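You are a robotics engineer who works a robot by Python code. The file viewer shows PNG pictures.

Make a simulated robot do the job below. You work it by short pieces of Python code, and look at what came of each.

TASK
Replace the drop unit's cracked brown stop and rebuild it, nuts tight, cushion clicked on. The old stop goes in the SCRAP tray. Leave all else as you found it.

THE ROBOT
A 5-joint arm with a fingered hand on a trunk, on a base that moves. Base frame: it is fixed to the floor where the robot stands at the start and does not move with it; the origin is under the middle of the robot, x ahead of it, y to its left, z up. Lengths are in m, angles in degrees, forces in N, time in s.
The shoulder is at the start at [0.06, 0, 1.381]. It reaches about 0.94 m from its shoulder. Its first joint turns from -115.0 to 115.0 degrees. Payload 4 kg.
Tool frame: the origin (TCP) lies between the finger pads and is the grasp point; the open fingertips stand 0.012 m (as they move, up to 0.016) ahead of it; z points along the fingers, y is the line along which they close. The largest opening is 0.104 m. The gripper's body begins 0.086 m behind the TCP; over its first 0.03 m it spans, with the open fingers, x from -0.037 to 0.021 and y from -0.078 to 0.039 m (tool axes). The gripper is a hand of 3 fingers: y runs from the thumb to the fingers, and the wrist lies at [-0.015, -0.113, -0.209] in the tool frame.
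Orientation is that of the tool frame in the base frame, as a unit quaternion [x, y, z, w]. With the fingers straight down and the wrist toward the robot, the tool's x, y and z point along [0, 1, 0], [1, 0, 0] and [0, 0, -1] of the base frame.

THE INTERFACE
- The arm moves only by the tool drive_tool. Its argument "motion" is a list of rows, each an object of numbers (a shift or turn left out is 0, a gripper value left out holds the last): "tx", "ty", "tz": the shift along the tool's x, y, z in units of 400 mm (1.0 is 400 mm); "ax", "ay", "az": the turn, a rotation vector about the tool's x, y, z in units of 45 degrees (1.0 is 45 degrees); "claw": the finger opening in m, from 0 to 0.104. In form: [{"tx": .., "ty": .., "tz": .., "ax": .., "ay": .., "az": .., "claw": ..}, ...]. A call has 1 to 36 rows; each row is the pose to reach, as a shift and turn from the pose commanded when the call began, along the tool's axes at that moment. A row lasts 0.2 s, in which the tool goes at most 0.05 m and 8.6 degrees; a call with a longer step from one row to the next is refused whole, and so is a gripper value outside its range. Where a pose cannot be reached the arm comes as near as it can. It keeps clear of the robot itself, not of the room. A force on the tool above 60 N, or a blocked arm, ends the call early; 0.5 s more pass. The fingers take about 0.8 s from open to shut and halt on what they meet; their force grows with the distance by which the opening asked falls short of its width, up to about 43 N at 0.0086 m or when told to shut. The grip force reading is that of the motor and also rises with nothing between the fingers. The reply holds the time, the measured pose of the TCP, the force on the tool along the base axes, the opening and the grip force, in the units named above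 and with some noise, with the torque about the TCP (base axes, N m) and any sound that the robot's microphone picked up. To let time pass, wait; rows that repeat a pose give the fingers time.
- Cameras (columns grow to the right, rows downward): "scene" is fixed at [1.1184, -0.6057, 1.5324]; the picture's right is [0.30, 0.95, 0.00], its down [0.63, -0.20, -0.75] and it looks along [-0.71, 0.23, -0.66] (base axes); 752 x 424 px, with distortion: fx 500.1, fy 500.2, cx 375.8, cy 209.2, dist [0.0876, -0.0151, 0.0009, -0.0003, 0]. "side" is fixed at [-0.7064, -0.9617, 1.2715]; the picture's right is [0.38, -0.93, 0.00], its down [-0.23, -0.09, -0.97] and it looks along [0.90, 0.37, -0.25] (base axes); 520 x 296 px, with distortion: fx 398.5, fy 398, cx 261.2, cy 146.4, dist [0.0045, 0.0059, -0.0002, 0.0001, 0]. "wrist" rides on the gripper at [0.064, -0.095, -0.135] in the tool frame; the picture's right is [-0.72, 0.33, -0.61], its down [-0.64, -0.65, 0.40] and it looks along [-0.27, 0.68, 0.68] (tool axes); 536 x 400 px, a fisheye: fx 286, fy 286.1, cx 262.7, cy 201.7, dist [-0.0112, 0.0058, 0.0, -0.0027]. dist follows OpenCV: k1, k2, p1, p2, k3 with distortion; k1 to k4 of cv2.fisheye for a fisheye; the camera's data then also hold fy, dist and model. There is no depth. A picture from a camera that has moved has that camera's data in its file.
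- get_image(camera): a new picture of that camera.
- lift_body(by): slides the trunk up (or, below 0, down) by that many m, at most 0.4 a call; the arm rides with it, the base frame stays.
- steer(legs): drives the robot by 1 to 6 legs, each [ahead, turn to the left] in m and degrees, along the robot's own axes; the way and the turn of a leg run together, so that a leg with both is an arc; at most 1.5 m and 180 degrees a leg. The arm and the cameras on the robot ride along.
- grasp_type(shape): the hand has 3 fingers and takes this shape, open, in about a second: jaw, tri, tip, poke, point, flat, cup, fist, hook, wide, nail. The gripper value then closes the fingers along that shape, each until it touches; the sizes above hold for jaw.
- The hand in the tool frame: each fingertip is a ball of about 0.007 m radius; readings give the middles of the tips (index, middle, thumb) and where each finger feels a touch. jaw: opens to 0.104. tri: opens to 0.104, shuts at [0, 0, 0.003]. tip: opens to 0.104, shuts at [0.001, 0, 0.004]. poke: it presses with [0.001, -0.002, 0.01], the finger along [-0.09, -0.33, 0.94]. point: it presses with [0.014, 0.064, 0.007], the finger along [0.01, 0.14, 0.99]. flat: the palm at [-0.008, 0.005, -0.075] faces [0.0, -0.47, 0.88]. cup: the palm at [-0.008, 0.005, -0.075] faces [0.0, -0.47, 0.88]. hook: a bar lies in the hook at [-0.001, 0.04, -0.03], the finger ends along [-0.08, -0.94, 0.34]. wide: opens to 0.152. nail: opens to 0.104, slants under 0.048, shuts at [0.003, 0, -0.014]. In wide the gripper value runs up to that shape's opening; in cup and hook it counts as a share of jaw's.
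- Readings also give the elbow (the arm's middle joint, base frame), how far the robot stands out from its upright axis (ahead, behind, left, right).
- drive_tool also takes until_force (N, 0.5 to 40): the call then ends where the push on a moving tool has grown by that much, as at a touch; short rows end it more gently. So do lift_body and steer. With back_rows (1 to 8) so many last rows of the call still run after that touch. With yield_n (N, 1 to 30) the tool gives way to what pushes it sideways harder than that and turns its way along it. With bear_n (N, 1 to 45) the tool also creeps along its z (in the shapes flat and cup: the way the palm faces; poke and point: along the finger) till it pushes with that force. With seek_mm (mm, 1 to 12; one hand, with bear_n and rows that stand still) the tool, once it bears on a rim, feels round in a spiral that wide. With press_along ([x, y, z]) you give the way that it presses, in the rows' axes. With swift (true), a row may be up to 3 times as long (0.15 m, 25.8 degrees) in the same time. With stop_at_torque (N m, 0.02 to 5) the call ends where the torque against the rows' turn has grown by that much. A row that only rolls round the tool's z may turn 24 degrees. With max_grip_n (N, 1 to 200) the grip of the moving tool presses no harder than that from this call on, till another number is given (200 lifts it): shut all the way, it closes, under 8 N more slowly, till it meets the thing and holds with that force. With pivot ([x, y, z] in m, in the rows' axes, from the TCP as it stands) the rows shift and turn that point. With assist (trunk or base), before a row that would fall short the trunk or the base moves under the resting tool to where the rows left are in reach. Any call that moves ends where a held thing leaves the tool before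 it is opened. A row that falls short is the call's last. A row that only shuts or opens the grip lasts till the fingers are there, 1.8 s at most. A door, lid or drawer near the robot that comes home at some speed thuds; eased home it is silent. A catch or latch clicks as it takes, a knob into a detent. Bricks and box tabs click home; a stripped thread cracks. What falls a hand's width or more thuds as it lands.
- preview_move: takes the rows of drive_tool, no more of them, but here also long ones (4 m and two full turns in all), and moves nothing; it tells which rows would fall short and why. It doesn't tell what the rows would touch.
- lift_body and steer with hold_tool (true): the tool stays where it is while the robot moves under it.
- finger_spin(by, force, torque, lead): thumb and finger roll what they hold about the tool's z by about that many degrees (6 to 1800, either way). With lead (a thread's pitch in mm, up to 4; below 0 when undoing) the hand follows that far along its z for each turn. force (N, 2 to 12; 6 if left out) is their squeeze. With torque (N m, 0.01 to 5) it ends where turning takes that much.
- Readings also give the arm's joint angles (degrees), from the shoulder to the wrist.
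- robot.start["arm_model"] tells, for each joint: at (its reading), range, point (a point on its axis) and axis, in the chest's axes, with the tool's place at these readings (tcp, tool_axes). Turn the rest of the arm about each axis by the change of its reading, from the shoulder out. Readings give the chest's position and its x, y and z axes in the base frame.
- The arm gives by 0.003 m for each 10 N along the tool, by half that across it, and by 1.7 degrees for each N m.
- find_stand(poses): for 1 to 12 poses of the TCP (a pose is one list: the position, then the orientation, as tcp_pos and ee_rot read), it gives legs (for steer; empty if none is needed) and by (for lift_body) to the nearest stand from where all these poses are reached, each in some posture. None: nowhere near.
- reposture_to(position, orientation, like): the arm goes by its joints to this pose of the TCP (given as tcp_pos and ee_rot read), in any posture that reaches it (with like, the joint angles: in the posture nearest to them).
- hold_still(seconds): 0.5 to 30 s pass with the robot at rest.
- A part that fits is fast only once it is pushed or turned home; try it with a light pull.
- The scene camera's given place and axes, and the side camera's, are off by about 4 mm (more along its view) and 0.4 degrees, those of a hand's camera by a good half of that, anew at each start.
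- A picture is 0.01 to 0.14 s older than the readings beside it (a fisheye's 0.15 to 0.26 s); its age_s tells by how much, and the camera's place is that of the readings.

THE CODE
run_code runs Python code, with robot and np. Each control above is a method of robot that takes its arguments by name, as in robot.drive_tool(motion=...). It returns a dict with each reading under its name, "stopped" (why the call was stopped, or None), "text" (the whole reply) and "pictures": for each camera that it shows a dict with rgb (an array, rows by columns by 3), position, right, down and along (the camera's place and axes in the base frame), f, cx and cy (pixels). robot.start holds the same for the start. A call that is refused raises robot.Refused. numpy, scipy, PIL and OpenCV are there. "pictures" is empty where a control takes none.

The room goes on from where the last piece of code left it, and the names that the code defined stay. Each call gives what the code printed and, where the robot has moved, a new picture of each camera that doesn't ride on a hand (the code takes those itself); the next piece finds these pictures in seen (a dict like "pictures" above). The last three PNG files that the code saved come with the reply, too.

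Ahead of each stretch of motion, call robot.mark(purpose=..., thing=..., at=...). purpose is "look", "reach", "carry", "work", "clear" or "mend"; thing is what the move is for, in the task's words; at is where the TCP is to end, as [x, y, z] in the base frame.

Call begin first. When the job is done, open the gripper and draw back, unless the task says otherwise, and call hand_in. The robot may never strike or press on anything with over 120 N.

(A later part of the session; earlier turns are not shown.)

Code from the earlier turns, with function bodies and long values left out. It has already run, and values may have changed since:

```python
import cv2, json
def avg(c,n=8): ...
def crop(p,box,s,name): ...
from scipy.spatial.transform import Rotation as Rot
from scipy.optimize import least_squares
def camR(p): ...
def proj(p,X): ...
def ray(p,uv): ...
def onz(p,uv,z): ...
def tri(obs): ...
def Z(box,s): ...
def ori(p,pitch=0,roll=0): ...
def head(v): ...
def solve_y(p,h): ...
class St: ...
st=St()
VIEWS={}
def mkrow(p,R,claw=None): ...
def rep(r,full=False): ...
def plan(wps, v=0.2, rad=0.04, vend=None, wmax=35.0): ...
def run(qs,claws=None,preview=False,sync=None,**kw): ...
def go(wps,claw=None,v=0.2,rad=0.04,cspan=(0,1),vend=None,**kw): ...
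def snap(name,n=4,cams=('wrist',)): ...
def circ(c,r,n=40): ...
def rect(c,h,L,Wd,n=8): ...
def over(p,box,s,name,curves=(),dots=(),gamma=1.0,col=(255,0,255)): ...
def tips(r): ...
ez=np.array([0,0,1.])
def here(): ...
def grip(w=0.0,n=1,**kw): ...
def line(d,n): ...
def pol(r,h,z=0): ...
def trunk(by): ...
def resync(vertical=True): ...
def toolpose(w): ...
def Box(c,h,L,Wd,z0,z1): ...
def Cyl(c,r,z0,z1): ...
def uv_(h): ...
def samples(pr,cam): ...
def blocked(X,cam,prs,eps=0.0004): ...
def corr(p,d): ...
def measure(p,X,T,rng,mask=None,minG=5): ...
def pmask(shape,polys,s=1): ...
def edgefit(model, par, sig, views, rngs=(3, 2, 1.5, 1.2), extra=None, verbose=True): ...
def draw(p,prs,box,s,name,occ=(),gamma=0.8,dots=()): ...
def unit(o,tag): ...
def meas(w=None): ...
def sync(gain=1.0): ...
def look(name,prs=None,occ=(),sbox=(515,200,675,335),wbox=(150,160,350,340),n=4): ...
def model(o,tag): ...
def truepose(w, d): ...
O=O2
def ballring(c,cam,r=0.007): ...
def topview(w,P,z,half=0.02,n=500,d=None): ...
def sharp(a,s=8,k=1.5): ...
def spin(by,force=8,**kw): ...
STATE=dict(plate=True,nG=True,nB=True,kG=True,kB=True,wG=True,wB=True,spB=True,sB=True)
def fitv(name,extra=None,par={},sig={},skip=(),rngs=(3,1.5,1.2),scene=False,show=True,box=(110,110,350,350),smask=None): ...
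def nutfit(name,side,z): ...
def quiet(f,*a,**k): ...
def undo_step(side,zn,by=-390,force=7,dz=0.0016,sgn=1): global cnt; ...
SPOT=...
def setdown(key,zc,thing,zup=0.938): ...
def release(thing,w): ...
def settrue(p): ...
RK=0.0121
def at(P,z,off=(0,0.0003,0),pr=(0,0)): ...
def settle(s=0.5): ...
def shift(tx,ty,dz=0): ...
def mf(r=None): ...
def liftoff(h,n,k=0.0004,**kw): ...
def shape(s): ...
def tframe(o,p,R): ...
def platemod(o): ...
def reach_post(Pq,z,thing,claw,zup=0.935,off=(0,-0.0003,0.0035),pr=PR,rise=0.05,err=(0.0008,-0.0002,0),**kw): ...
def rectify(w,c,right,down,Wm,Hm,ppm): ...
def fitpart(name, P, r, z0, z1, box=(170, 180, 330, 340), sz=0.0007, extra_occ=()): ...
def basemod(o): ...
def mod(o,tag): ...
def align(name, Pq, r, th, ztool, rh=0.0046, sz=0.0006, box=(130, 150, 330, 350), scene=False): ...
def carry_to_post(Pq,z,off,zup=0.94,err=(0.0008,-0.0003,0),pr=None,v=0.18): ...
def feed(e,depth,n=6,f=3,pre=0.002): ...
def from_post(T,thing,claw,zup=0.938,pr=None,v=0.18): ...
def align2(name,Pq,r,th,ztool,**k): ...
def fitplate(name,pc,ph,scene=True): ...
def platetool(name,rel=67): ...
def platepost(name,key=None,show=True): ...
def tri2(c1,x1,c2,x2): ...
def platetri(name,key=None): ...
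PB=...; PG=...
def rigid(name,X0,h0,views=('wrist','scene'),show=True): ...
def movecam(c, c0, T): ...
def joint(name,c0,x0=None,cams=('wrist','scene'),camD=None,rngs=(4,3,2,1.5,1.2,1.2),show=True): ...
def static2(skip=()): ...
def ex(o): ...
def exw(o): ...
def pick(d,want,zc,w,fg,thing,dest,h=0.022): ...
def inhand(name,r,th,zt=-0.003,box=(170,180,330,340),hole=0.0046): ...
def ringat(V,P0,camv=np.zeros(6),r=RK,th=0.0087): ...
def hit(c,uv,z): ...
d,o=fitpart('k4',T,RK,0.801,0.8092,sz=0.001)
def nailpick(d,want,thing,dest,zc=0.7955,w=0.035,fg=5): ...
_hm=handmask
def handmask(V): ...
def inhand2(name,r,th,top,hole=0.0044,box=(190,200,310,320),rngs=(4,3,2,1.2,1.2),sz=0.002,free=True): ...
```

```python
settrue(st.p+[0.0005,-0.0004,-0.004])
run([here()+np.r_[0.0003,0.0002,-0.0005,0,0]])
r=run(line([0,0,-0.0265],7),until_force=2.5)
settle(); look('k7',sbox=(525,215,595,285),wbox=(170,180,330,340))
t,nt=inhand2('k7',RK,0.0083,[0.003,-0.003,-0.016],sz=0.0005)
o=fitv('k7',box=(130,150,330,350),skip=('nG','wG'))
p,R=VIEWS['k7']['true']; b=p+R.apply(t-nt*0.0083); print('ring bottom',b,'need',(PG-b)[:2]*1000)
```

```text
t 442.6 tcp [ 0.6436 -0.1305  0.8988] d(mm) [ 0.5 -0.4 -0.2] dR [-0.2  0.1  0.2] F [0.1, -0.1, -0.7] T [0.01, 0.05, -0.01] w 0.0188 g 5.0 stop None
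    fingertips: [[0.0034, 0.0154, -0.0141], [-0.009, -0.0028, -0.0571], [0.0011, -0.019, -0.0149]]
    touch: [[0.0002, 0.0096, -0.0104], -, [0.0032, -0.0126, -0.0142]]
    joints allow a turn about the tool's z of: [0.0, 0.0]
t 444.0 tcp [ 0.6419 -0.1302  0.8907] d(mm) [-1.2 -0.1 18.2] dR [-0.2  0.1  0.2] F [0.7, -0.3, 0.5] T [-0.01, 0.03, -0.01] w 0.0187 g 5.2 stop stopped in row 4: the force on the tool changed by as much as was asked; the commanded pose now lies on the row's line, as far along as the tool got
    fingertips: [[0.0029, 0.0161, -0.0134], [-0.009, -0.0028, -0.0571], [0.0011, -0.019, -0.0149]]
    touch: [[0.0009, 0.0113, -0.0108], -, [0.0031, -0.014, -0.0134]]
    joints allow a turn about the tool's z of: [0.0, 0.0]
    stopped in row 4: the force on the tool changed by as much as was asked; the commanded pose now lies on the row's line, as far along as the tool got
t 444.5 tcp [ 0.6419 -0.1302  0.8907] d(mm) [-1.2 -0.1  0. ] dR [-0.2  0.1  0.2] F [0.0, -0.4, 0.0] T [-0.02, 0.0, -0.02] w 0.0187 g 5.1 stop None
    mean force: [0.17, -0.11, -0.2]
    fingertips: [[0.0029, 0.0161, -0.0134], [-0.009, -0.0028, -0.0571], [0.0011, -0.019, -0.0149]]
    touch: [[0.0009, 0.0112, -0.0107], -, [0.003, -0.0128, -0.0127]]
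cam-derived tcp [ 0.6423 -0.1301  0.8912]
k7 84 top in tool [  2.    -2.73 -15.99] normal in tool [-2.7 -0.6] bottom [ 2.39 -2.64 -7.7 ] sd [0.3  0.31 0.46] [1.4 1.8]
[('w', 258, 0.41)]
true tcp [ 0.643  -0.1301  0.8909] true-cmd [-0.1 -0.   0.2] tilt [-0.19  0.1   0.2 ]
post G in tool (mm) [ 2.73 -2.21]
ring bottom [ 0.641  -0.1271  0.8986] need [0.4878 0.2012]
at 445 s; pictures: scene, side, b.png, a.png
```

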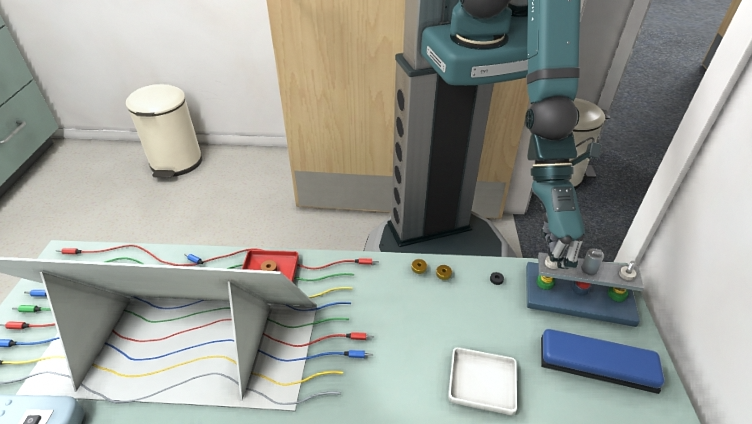

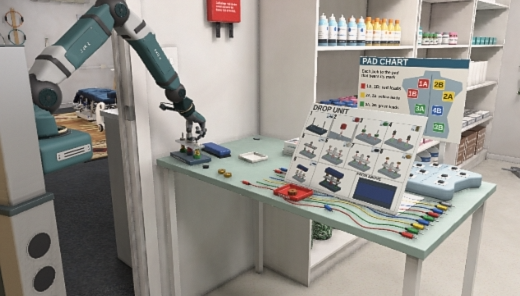

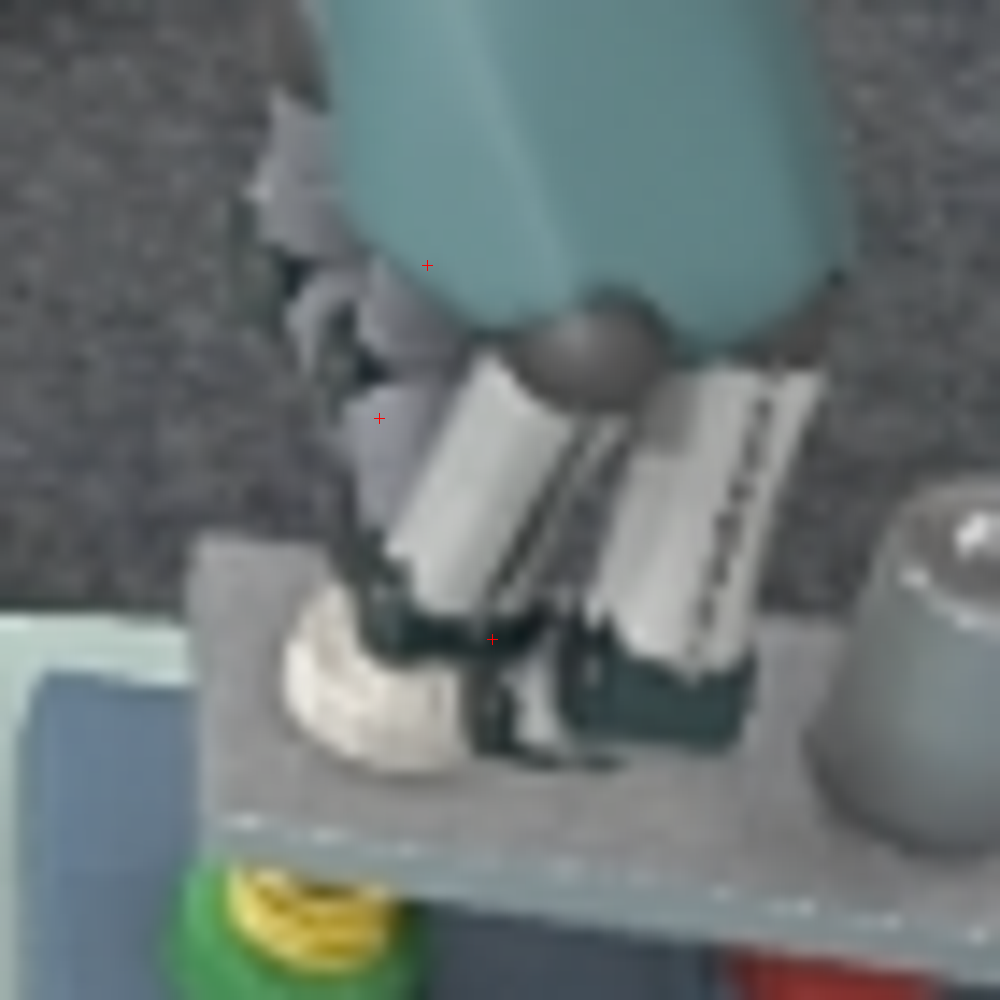

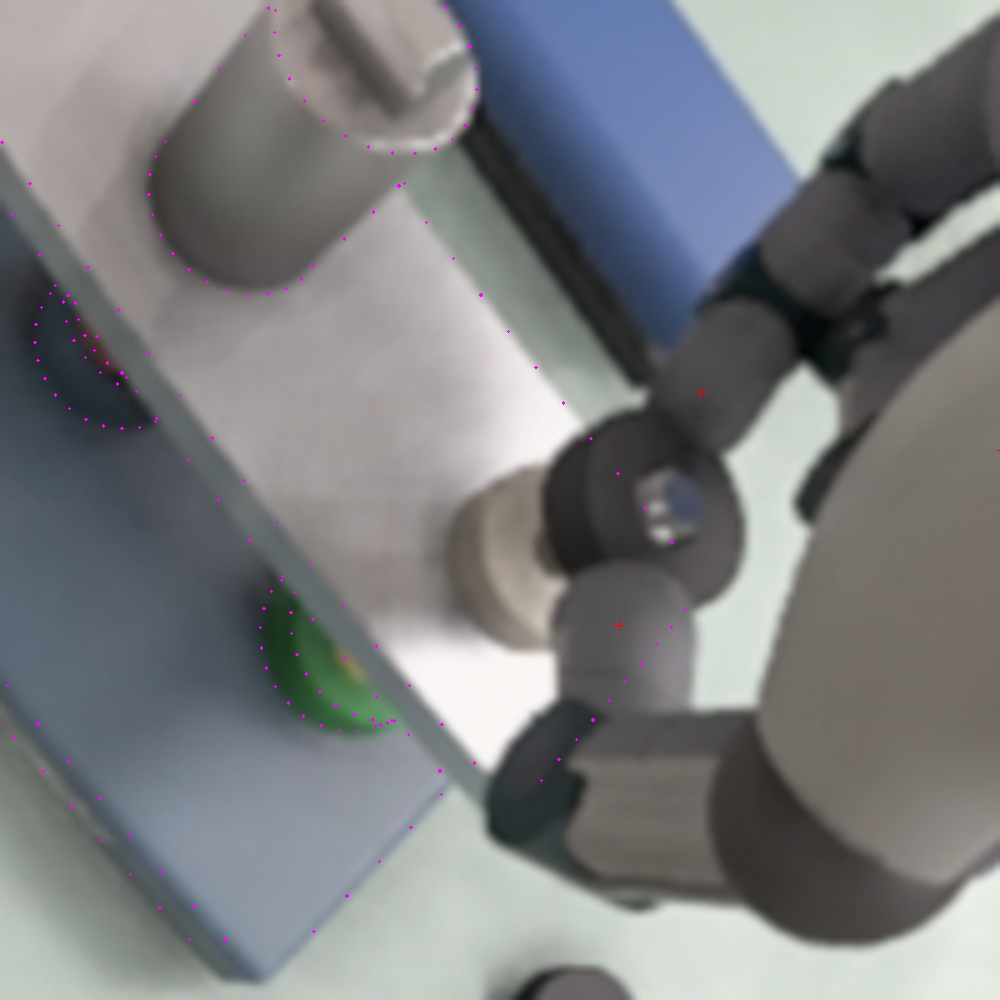

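```python
run([here()+np.r_[0.0007,0.0003,0.0003,0,0]])
r=run(line([0,0,-0.019],6),until_force=3)
settle(); look('k8',sbox=(525,215,595,285),wbox=(170,180,330,340))
t,nt=inhand2('k8',RK,0.0083,[0.003,-0.003,-0.016],sz=0.0005)
o=fitv('k8',box=(130,150,330,350),skip=('nG','wG'))
p,R=VIEWS['k8']['true']; b=p+R.apply(t-nt*0.0083); print('ring bottom',b,'need',(PG-b)[:2]*1000)
```

```text
t 445.1 tcp [ 0.6434 -0.1293  0.8914] d(mm) [-0.4  0.5  0.4] dR [-0.1  0.1  0.2] F [-0.6, -2.4, -0.8] T [0.02, 0.02, -0.03] w 0.0179 g 5.0 stop None
    fingertips: [[0.0029, 0.0157, -0.0149], [-0.009, -0.0028, -0.0571], [0.0026, -0.0193, -0.0141]]
    touch: [[0.0014, 0.0099, -0.0107], -, [0.0035, -0.0123, -0.014]]
    joints allow a turn about the tool's z of: [0.0, 0.0]
t 446.9 tcp [ 0.6433 -0.1292  0.8767] d(mm) [-0.5  0.6  4.7] dR [-0.1  0.1  0.2] F [0.0, -2.6, -1.1] T [0.03, -0.03, -0.02] w 0.0184 g 4.6 stop stopped in row 6: the force on the tool changed by as much as was asked; the commanded pose now lies on the row's line, as far along as the tool got
    fingertips: [[0.0027, 0.0152, -0.0149], [-0.009, -0.0028, -0.0571], [0.0026, -0.0193, -0.0141]]
    touch: [[0.001, 0.0109, -0.0125], -, [0.0024, -0.0127, -0.0133]]
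    joints allow a turn about the tool's z of: [0.0, 0.0]
    stopped in row 6: the force on the tool changed by as much as was asked; the commanded pose now lies on the row's line, as far along as the tool got
t 447.5 tcp [ 0.6434 -0.1293  0.8768] d(mm) [-0.4  0.5  0.1] dR [-0.1  0.1  0.2] F [-1.1, -1.9, -0.4] T [0.04, 0.01, 0.01] w 0.0182 g 5.2 stop None
    mean force: [-0.66, -1.38, -0.59]
    fingertips: [[0.0027, 0.0152, -0.0149], [-0.009, -0.0028, -0.0571], [0.0026, -0.0193, -0.0141]]
    touch: [[0.0017, 0.0109, -0.0118], -, [0.0021, -0.0129, -0.0142]]
cam-derived tcp [ 0.6451 -0.1294  0.8776]
k8 73 top in tool [  1.88  -2.84 -16.02] normal in tool [0.4 2. ] bottom [ 1.82 -3.13 -7.73] sd [0.28 0.31 0.44] [1.3 1.8]
[('w', 255, 0.39)]
true tcp [ 0.6435 -0.1294  0.8769] true-cmd [-0.3  0.4  0.2] tilt [-0.12  0.16  0.04]
post G in tool (mm) [ 1.9  -2.49]
ring bottom [ 0.6409 -0.1268  0.8847] need [ 0.6151 -0.0954]
at 447 s; pictures: scene, side, b.png, a.png
```

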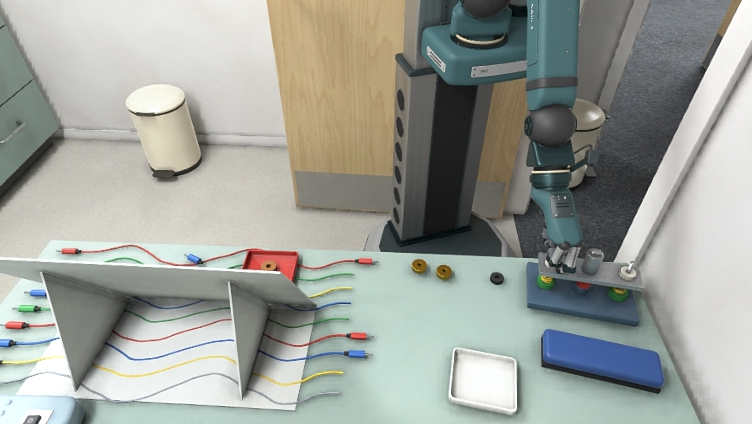

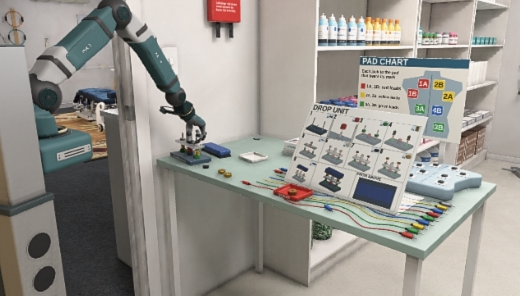

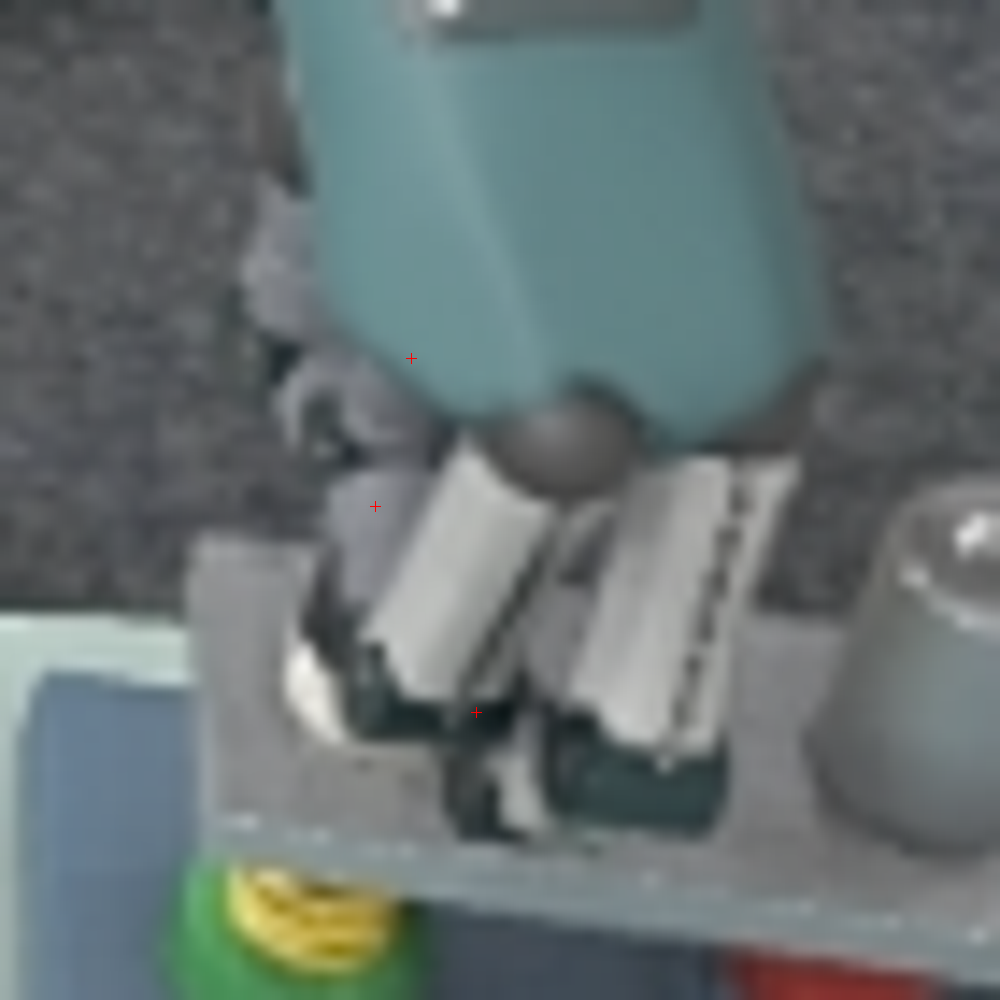

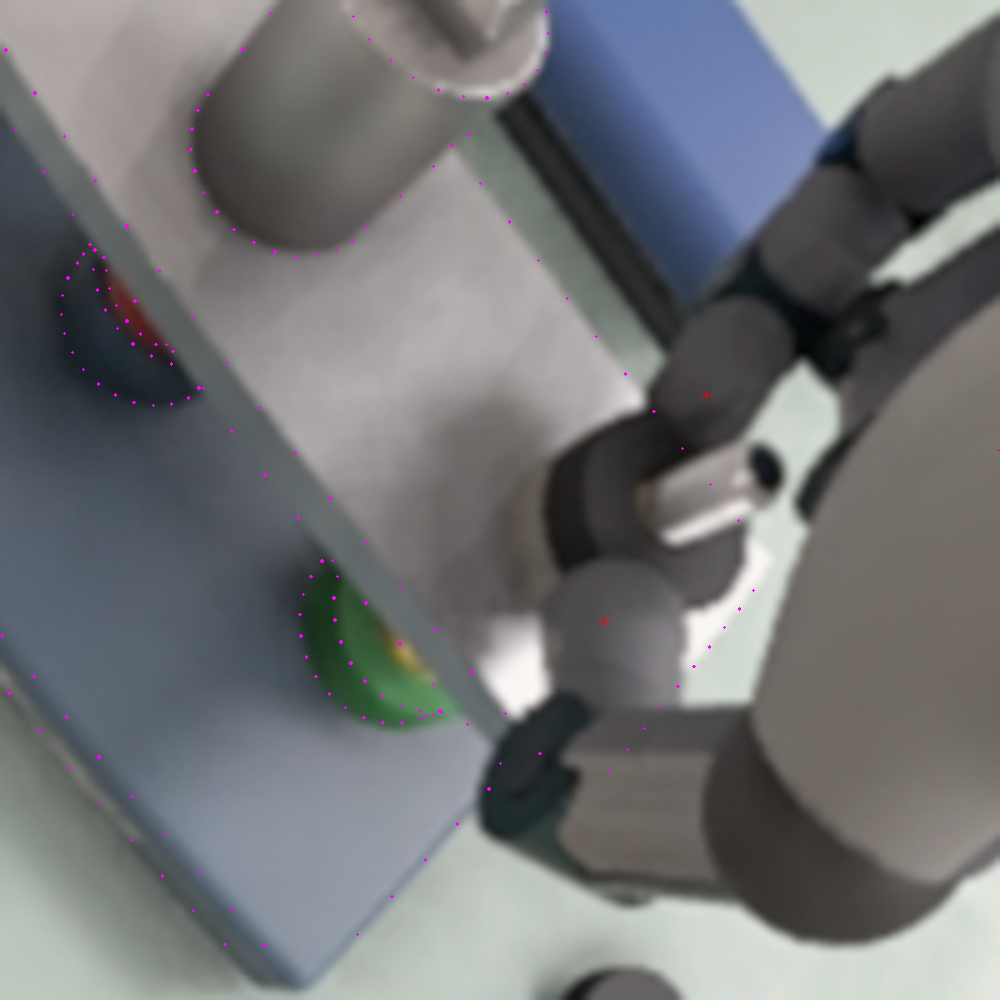

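```python
release('black ring',0.035); STATE['kG']=True
T=at(np.array([0.5933,-0.1943]),0.820,(0.002,-0.001,-0.008),(0,0))-np.array([0.0005,0,0])
from_post(T,'black ring',0.035,zup=0.915)
settle(); snap('k9',4,cams=('wrist','scene','side'))
d,o=fitpart('k9',SPOT['kB'],RK,0.801,0.8092,sz=0.0007)
draw(corr(VIEWS['k9']['scene'],O['camS']),[],(480,200,660,335),5.5,'b.png')
```

```text
t 448.8 tcp [ 0.6434 -0.1293  0.8772] d(mm) [-0.4  0.5  0.5] dR [-0.1  0.2  0.3] F [-0.8, 0.7, 0.2] T [0.05, 0.02, -0.03] w 0.0354 g 0.1 stop None
    mean force: [-0.19, -0.57, -0.13]
    fingertips: [[0.0015, 0.0253, -0.014], [-0.0092, -0.0031, -0.0477], [0.0012, -0.0258, -0.0156]]
    joints allow a turn about the tool's z of: [0.0, 0.0]
t 450.8 tcp [ 0.5927 -0.1977  0.8204] d(mm) [-0.3 -1.2  0.4] dR [-0.2  0.3  0.3] F [0.7, -0.1, 0.6] T [0.0, 0.02, 0.03] w 0.035 g 0.0 stop None
    fingertips: [[0.0015, 0.0253, -0.014], [-0.0086, -0.0042, -0.0474], [0.0012, -0.0258, -0.0156]]
    joints allow a turn about the tool's z of: [0.0, 0.0]
t 451.3 tcp [ 0.5925 -0.1976  0.8206] d(mm) [-0.5 -1.1  0.6] dR [-0.2  0.3  0.3] F [0.7, 0.0, 0.1] T [-0.05, -0.04, -0.01] w 0.035 g 0.1 stop None
    mean force: [-0.29, -0.41, 0.22]
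    fingertips: [[0.0015, 0.0253, -0.014], [-0.0086, -0.0042, -0.0474], [0.0012, -0.0258, -0.0156]]
[('w', 38, 0.17)]
c [ 0.5934 -0.1951] +- [0.0003 0.0004]
dz 0.0003408369261419624 +- [0.0006]
cam tcp [ 0.5929 -0.197   0.8213] part in tool (mm) [ 2.01 -0.21]
at 451 s; pictures: scene, side, a.png, b.png
```

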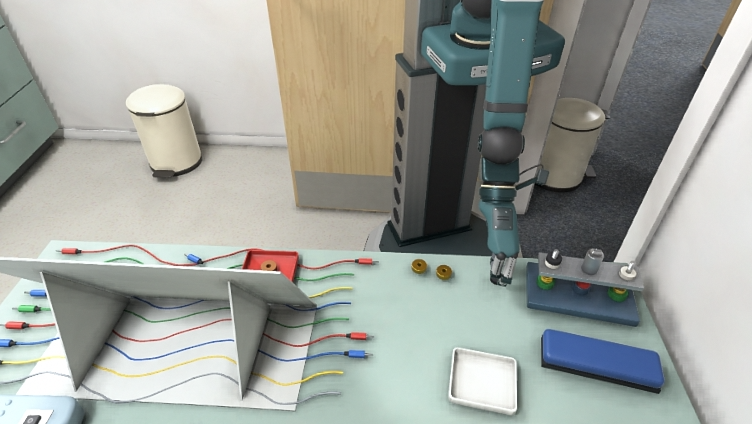

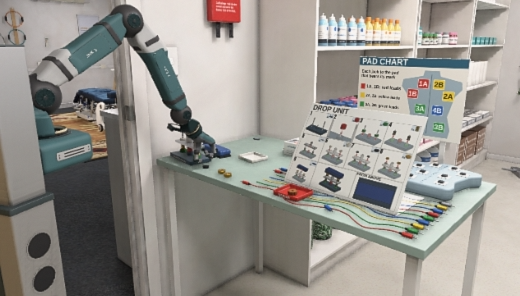

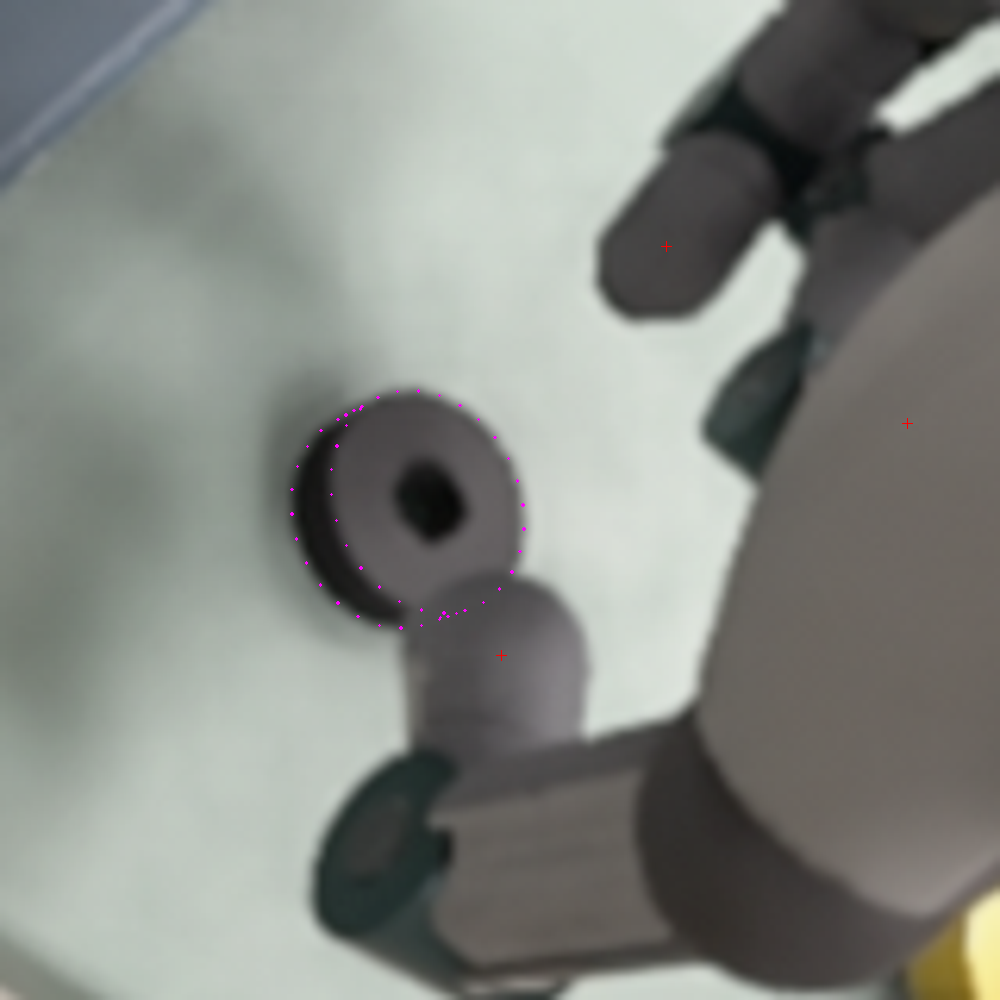

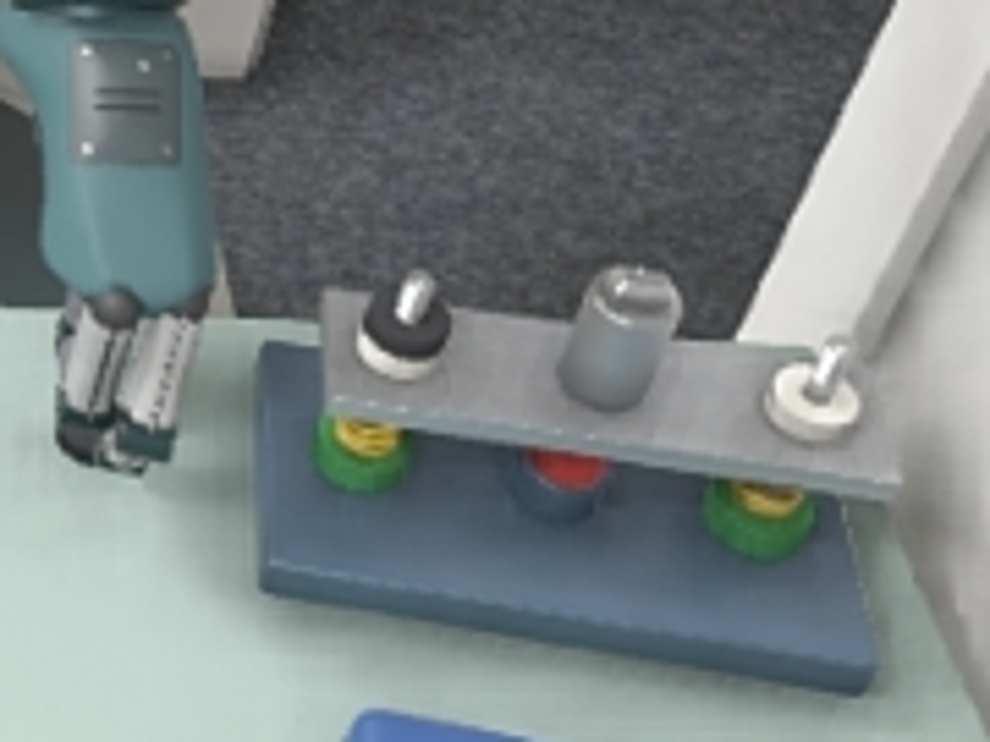

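```python
nailpick(d,(0.0020,-0.0008),'black ring',[PB[0],PB[1],0.877],zc=0.794)
snap('l0',4,cams=('wrist','scene','side'))
t,nt=inhand2('l0',RK,0.0083,[0.003,-0.003,-0.016],sz=0.0007)
```

```text
t 452.2 tcp [ 0.5926 -0.1969  0.7992] d(mm) [-0.9 -0.2  0.2] dR [-0.1  0.3  0.3] F [-0.6, 0.6, 0.2] T [0.02, -0.01, 0.0] w 0.035 g 0.1 stop None
    fingertips: [[0.0015, 0.0253, -0.014], [-0.0086, -0.0042, -0.0474], [0.0012, -0.0258, -0.0156]]
    joints allow a turn about the tool's z of: [0.0, 0.0]
t 453.7 tcp [ 0.5915 -0.1967  0.7935] d(mm) [-2.   0.   3.5] dR [-0.2  0.1  0.3] F [0.0, 0.5, 1.3] T [-0.03, -0.03, 0.01] w 0.035 g 0.1 stop stopped in row 4: the force on the tool changed by as much as was asked; the commanded pose now lies on the row's line, as far along as the tool got
    fingertips: [[0.0015, 0.0253, -0.014], [-0.0086, -0.0042, -0.0474], [0.0012, -0.0258, -0.0156]]
    touch: [[0.004, 0.0211, -0.0054], -, -]
    joints allow a turn about the tool's z of: [0.0, 0.0]
    stopped in row 4: the force on the tool changed by as much as was asked; the commanded pose now lies on the row's line, as far along as the tool got
t 455.6 tcp [ 0.5912 -0.1967  0.793 ] d(mm) [-2.3  0.  -0.5] dR [-0.1 -0.1  0.3] F [-0.5, 0.0, 3.8] T [-0.01, -0.03, -0.04] w 0.0186 g 4.6 stop None
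    fingertips: [[0.0033, 0.0159, -0.0138], [-0.009, -0.0035, -0.0537], [0.0034, -0.0186, -0.0151]]
    touch: [[0.0027, 0.012, -0.0101], -, [0.0018, -0.0131, -0.0123]]
    joints allow a turn about the tool's z of: [0.0, 0.0]
F [-0.5  0.   3.8]
t 456.7 tcp [ 0.5914 -0.1965  0.8162] d(mm) [-2.1  0.2 -0.8] dR [-0.2  0.1  0.3] F [0.0, -0.3, 0.0] T [-0.01, 0.05, 0.03] w 0.018 g 4.8 stop None
    fingertips: [[0.0026, 0.016, -0.013], [-0.0088, -0.0036, -0.0574], [0.0034, -0.0186, -0.0151]]
    touch: [[0.0012, 0.0106, -0.0118], -, [0.0024, -0.0118, -0.0122]]
    joints allow a turn about the tool's z of: [0.0, 0.0]
l0 82 top in tool [  2.31  -2.47 -16.03] normal in tool [ 1.4 -0.8] bottom [ 2.1  -2.35 -7.73] sd [0.33 0.47 0.6 ] [1.3 1.6]
at 457 s; pictures: scene, side, a.png
```

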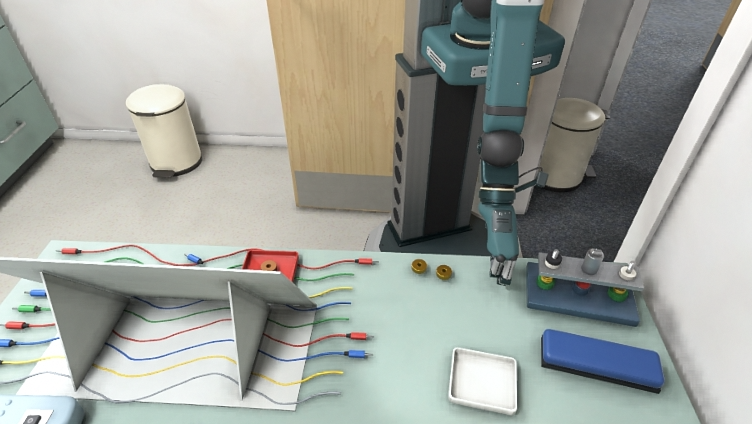

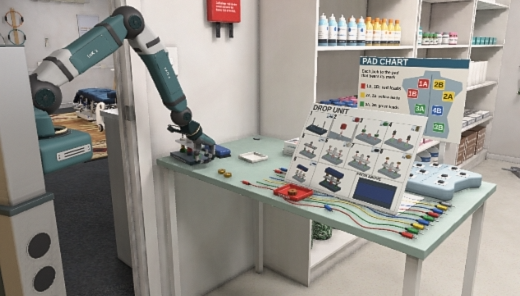

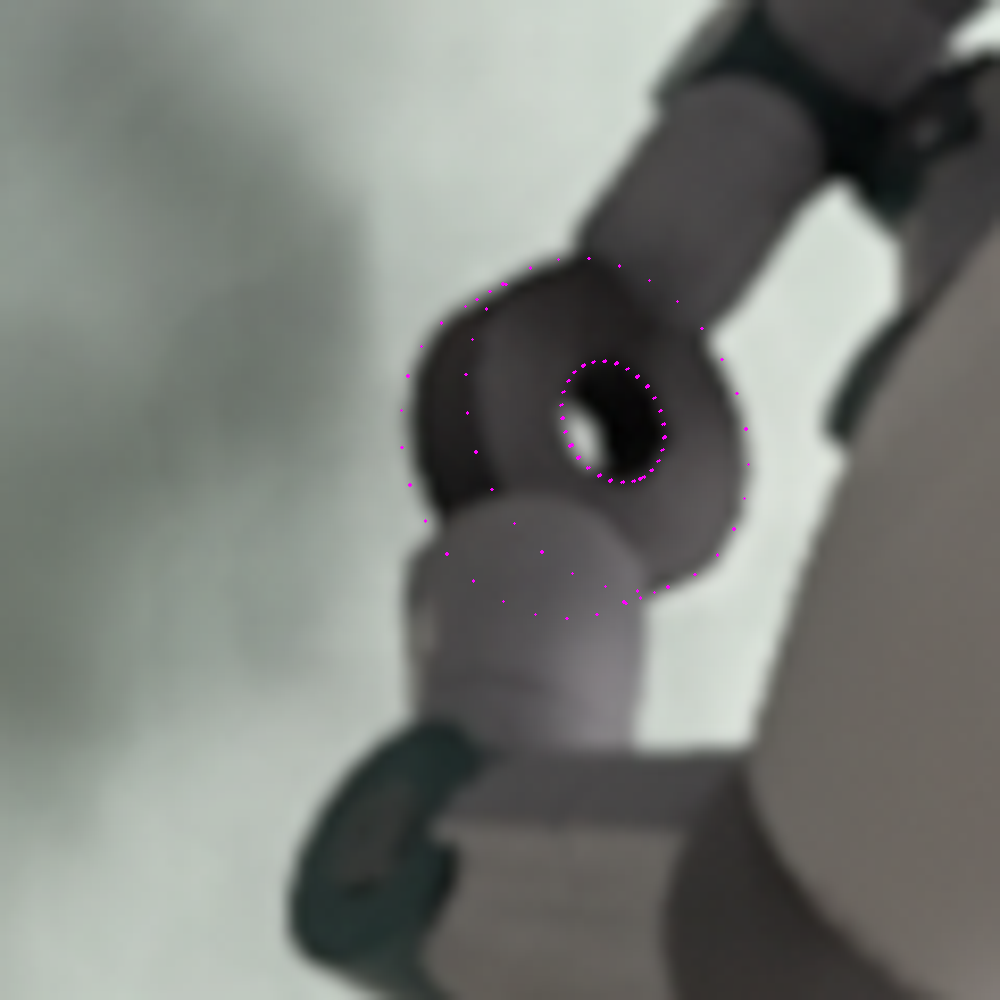

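```python
carry_to_post(PB,0.9075,(0.0024,-0.0018,-0.008),zup=0.936,err=(-0.0003,0,0),v=0.16)
def ringpost(name,Pq,side,r=RK,th=0.0083,top=[0.0025,-0.0025,-0.016],bias=(0.0003,0.0006,0),hole=0.0044,sz=0.0005):
    look(name,sbox=(525,215,595,285) if side=='G' else (595,225,665,295))
    t,nt=inhand2(name,r,th,top,sz=sz,hole=hole); import shutil; shutil.copy('a.png','c.png')
    o=fitv(name,box=(130,150,330,350),skip=('n'+side,'w'+side,'k'+side))
    p,R=VIEWS[name]['true']; b=p+R.apply(t-nt*th+bias); e=(Pq-b)[:2]; print('part bottom',b,'need',e*1000); return e,b
if not st.r['stopped']:
    settle(); e,b=ringpost('l1',PB,'B')
```

```text
t 459.4 tcp [ 0.7018 -0.0248  0.909 ] d(mm) [-1.3  0.5  1.5] dR [0.  0.3 0.2] F [0.4, 0.1, -0.3] T [0.0, 0.04, 0.02] w 0.018 g 5.4 stop None
    fingertips: [[0.0026, 0.016, -0.013], [-0.0088, -0.0036, -0.0574], [0.0034, -0.0186, -0.0151]]
    touch: [[0.0023, 0.0112, -0.0116], -, [0.0021, -0.0112, -0.0124]]
    joints allow a turn about the tool's z of: [0.0, 0.0]
t 459.9 tcp [ 0.7018 -0.0251  0.9089] d(mm) [-1.3  0.2  1.4] dR [0.  0.3 0.2] F [0.1, 0.8, 0.7] T [-0.02, 0.02, -0.02] w 0.018 g 5.1 stop None
    mean force: [-0.13, -0.34, -0.25]
    fingertips: [[0.0026, 0.016, -0.013], [-0.0088, -0.0036, -0.0574], [0.0034, -0.0186, -0.0151]]
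    touch: [[0.0022, 0.0113, -0.0122], -, [0.0022, -0.0124, -0.0127]]
cam-derived tcp [ 0.7028 -0.0251  0.9073]
l1 86 top in tool [  2.26  -2.29 -15.96] normal in tool [ 2.1 -1.9] bottom [ 1.96 -2.02 -7.67] sd [0.36 0.29 0.47] [1.6 1.7]
[('w', 213, 0.29)]
true tcp [ 0.7027 -0.0257  0.906 ] true-cmd [-0.4 -0.4 -1.5] tilt [-0.11  0.16  0.11]
post B in tool (mm) [ 2.8  -1.69]
part bottom [ 0.7014 -0.0234  0.9137] need [-0.2615  0.5488]
at 460 s; pictures: scene, side, b.png, c.png, a.png
```

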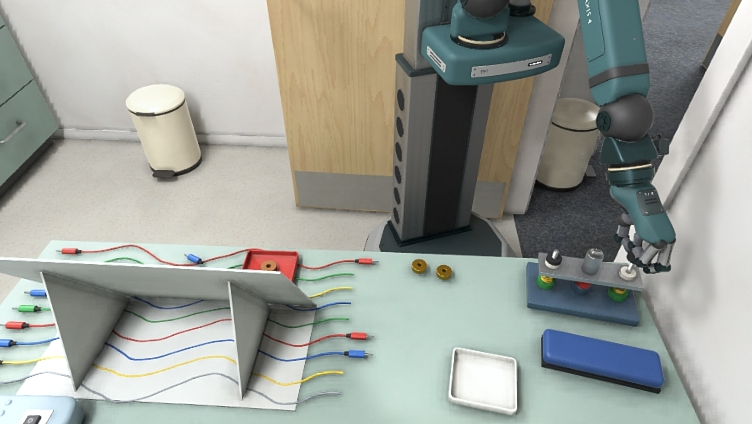

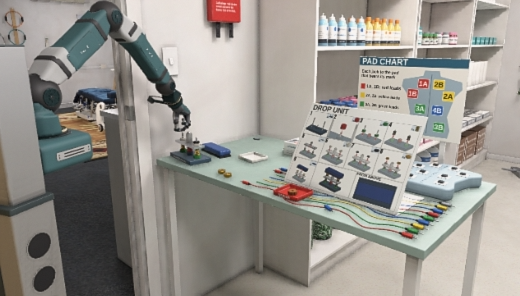

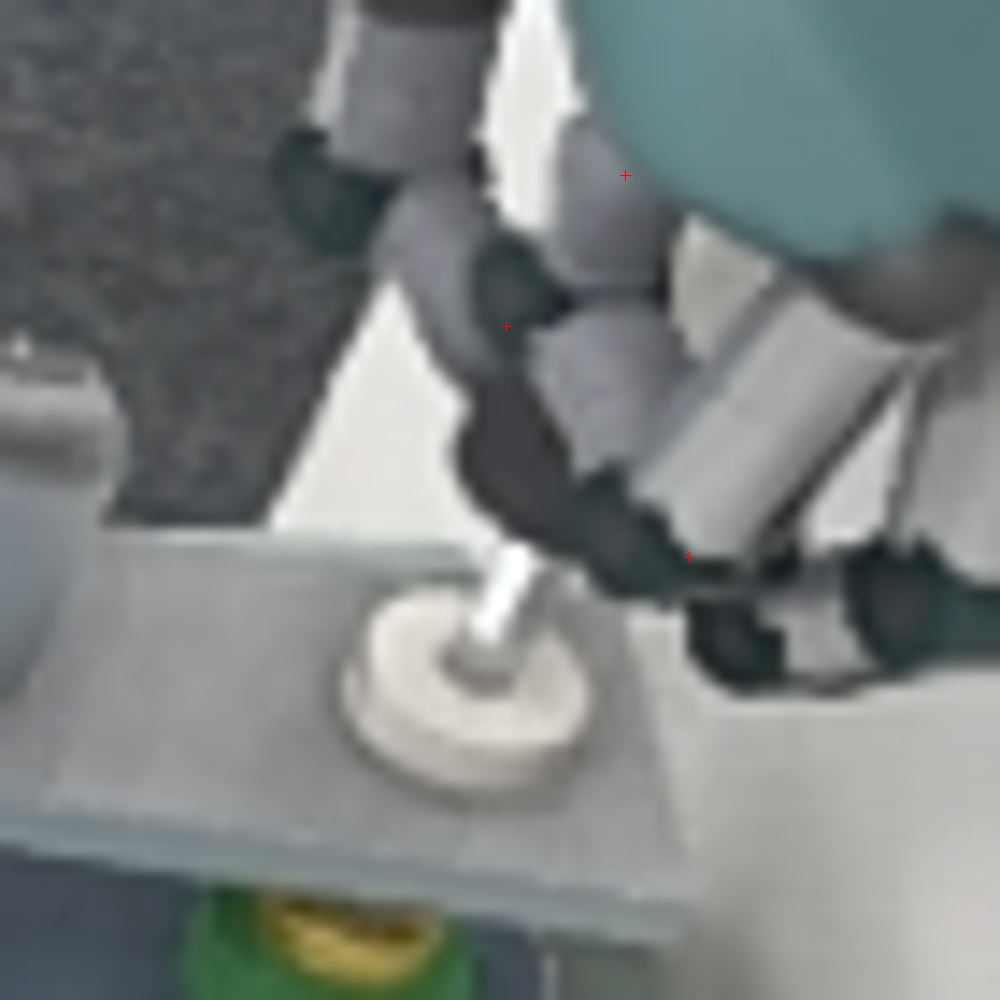

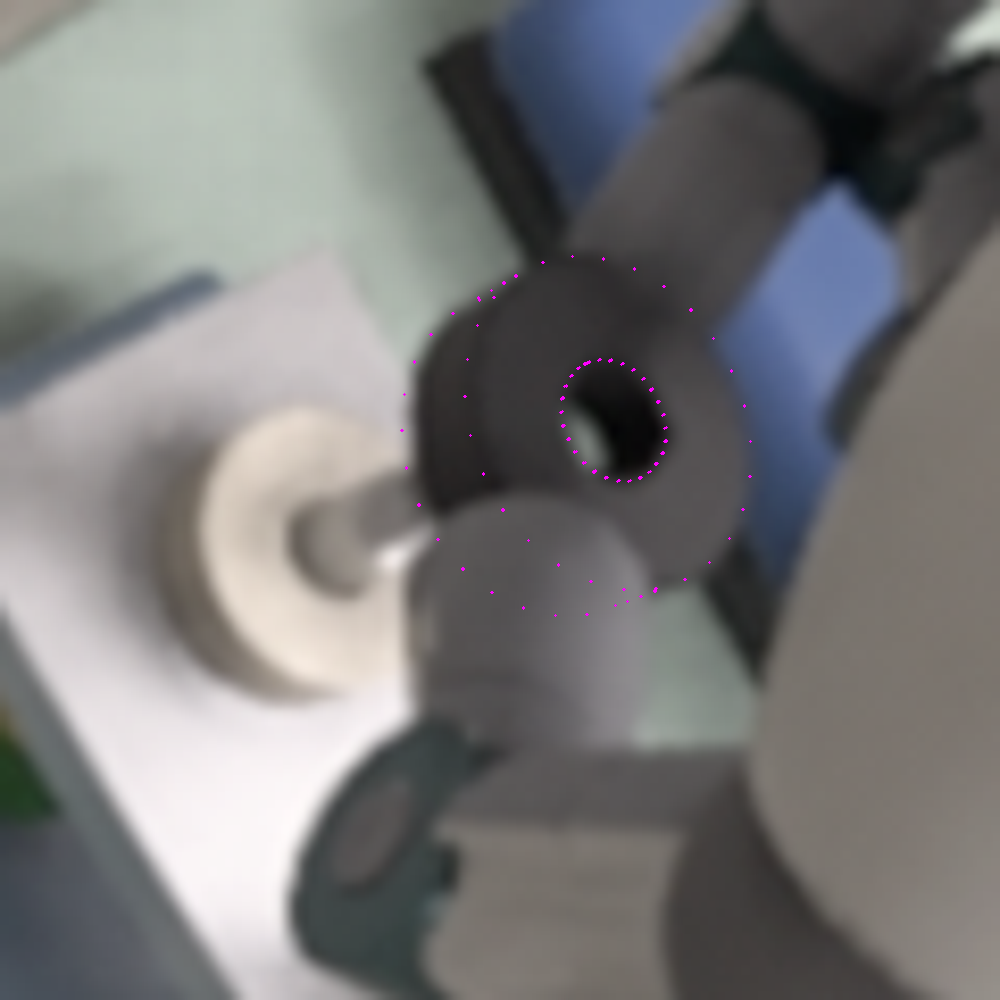

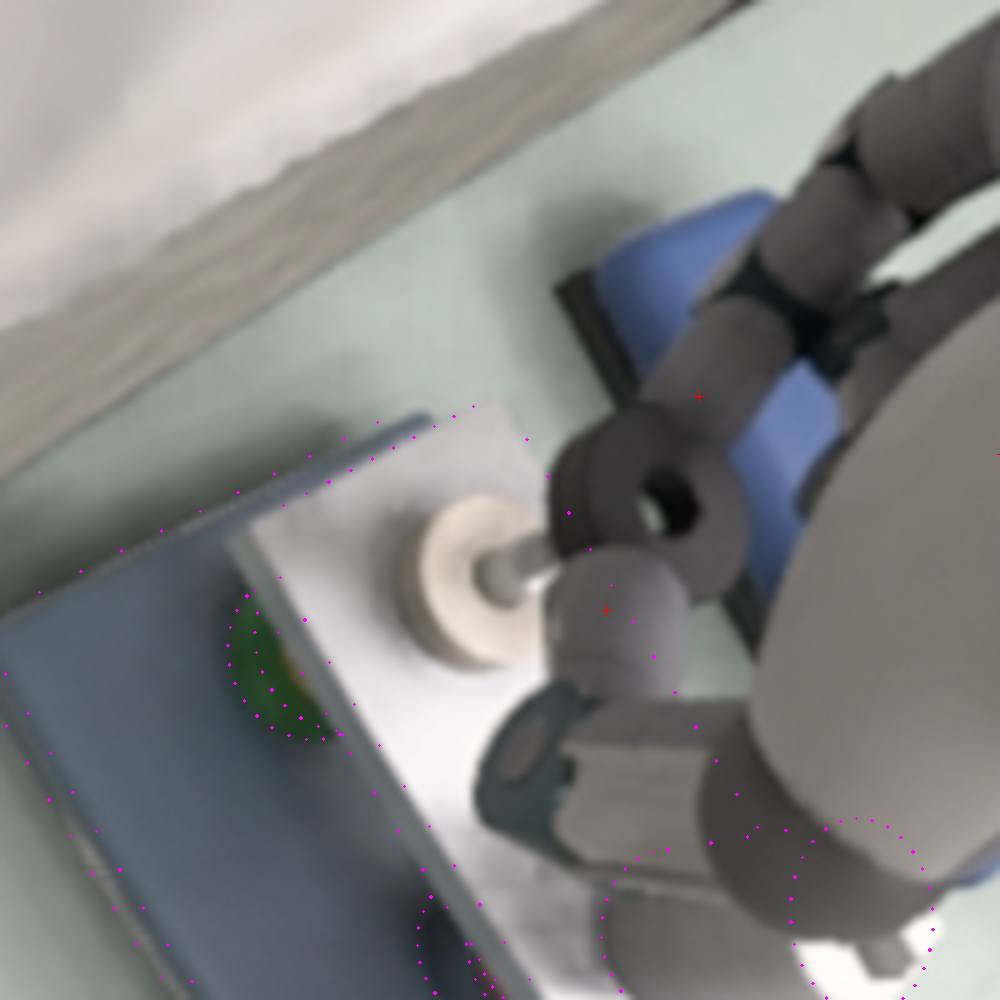

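```python
run([here()+np.r_[-0.0001,0.0005,-0.003,0,0]])
r=run(line([0,0,-0.031],8),until_force=3)
settle(); e,b=ringpost('l2',PB,'B')
```

```text
t 460.6 tcp [ 0.7016 -0.0245  0.9032] d(mm) [-1.4  0.3 -1.3] dR [0.  0.3 0.1] F [-0.8, 0.3, 0.2] T [-0.01, -0.01, 0.02] w 0.018 g 5.0 stop None
    fingertips: [[0.0026, 0.016, -0.013], [-0.0088, -0.0036, -0.0574], [0.0034, -0.0186, -0.0151]]
    touch: [[0.0019, 0.0102, -0.0112], -, [0.0018, -0.0122, -0.0131]]
    joints allow a turn about the tool's z of: [0.0, 0.0]
t 461.6 tcp [ 0.7016 -0.0246  0.8997] d(mm) [-1.4  0.2 26.2] dR [0.  0.3 0.1] F [-0.6, 0.1, -0.6] T [0.02, 0.02, -0.01] w 0.0193 g 5.0 stop stopped in row 3: the force on the tool changed by as much as was asked; the commanded pose now lies on the row's line, as far along as the tool got
    fingertips: [[0.0031, 0.0154, -0.015], [-0.0088, -0.0036, -0.0574], [0.0016, -0.0183, -0.0143]]
    touch: [[0.0023, 0.0098, -0.0123], -, [0.0036, -0.0127, -0.0149]]
    joints allow a turn about the tool's z of: [0.0, 0.0]
    stopped in row 3: the force on the tool changed by as much as was asked; the commanded pose now lies on the row's line, as far along as the tool got
t 462.1 tcp [ 0.7005 -0.0242  0.8995] d(mm) [-2.5  0.6 -0.2] dR [0.  0.3 0.1] F [0.0, 0.4, 0.5] T [0.02, 0.01, -0.03] w 0.0193 g 5.0 stop None
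    mean force: [0.14, -0.02, 0.37]
    fingertips: [[0.0031, 0.0154, -0.015], [-0.0088, -0.0036, -0.0574], [0.0016, -0.0183, -0.0143]]
    touch: [[0.0018, 0.0099, -0.0117], -, [0.003, -0.0127, -0.0135]]
cam-derived tcp [ 0.7006 -0.0238  0.901 ]
l2 90 top in tool [  1.49  -1.77 -16.18] normal in tool [-1.3  1. ] bottom [ 1.68 -1.93 -7.88] sd [0.35 0.26 0.46] [1.4 1.8]
[('w', 212, 0.37)]
true tcp [ 0.7022 -0.0248  0.8991] true-cmd [-0.8  0.  -0.6] tilt [-0.06  0.17  0.06]
post B in tool (mm) [ 1.89 -1.15]
part bottom [ 0.701  -0.0227  0.907 ] need [ 0.1503 -0.1017]
at 462 s; pictures: scene, side, b.png, c.png, a.png
```

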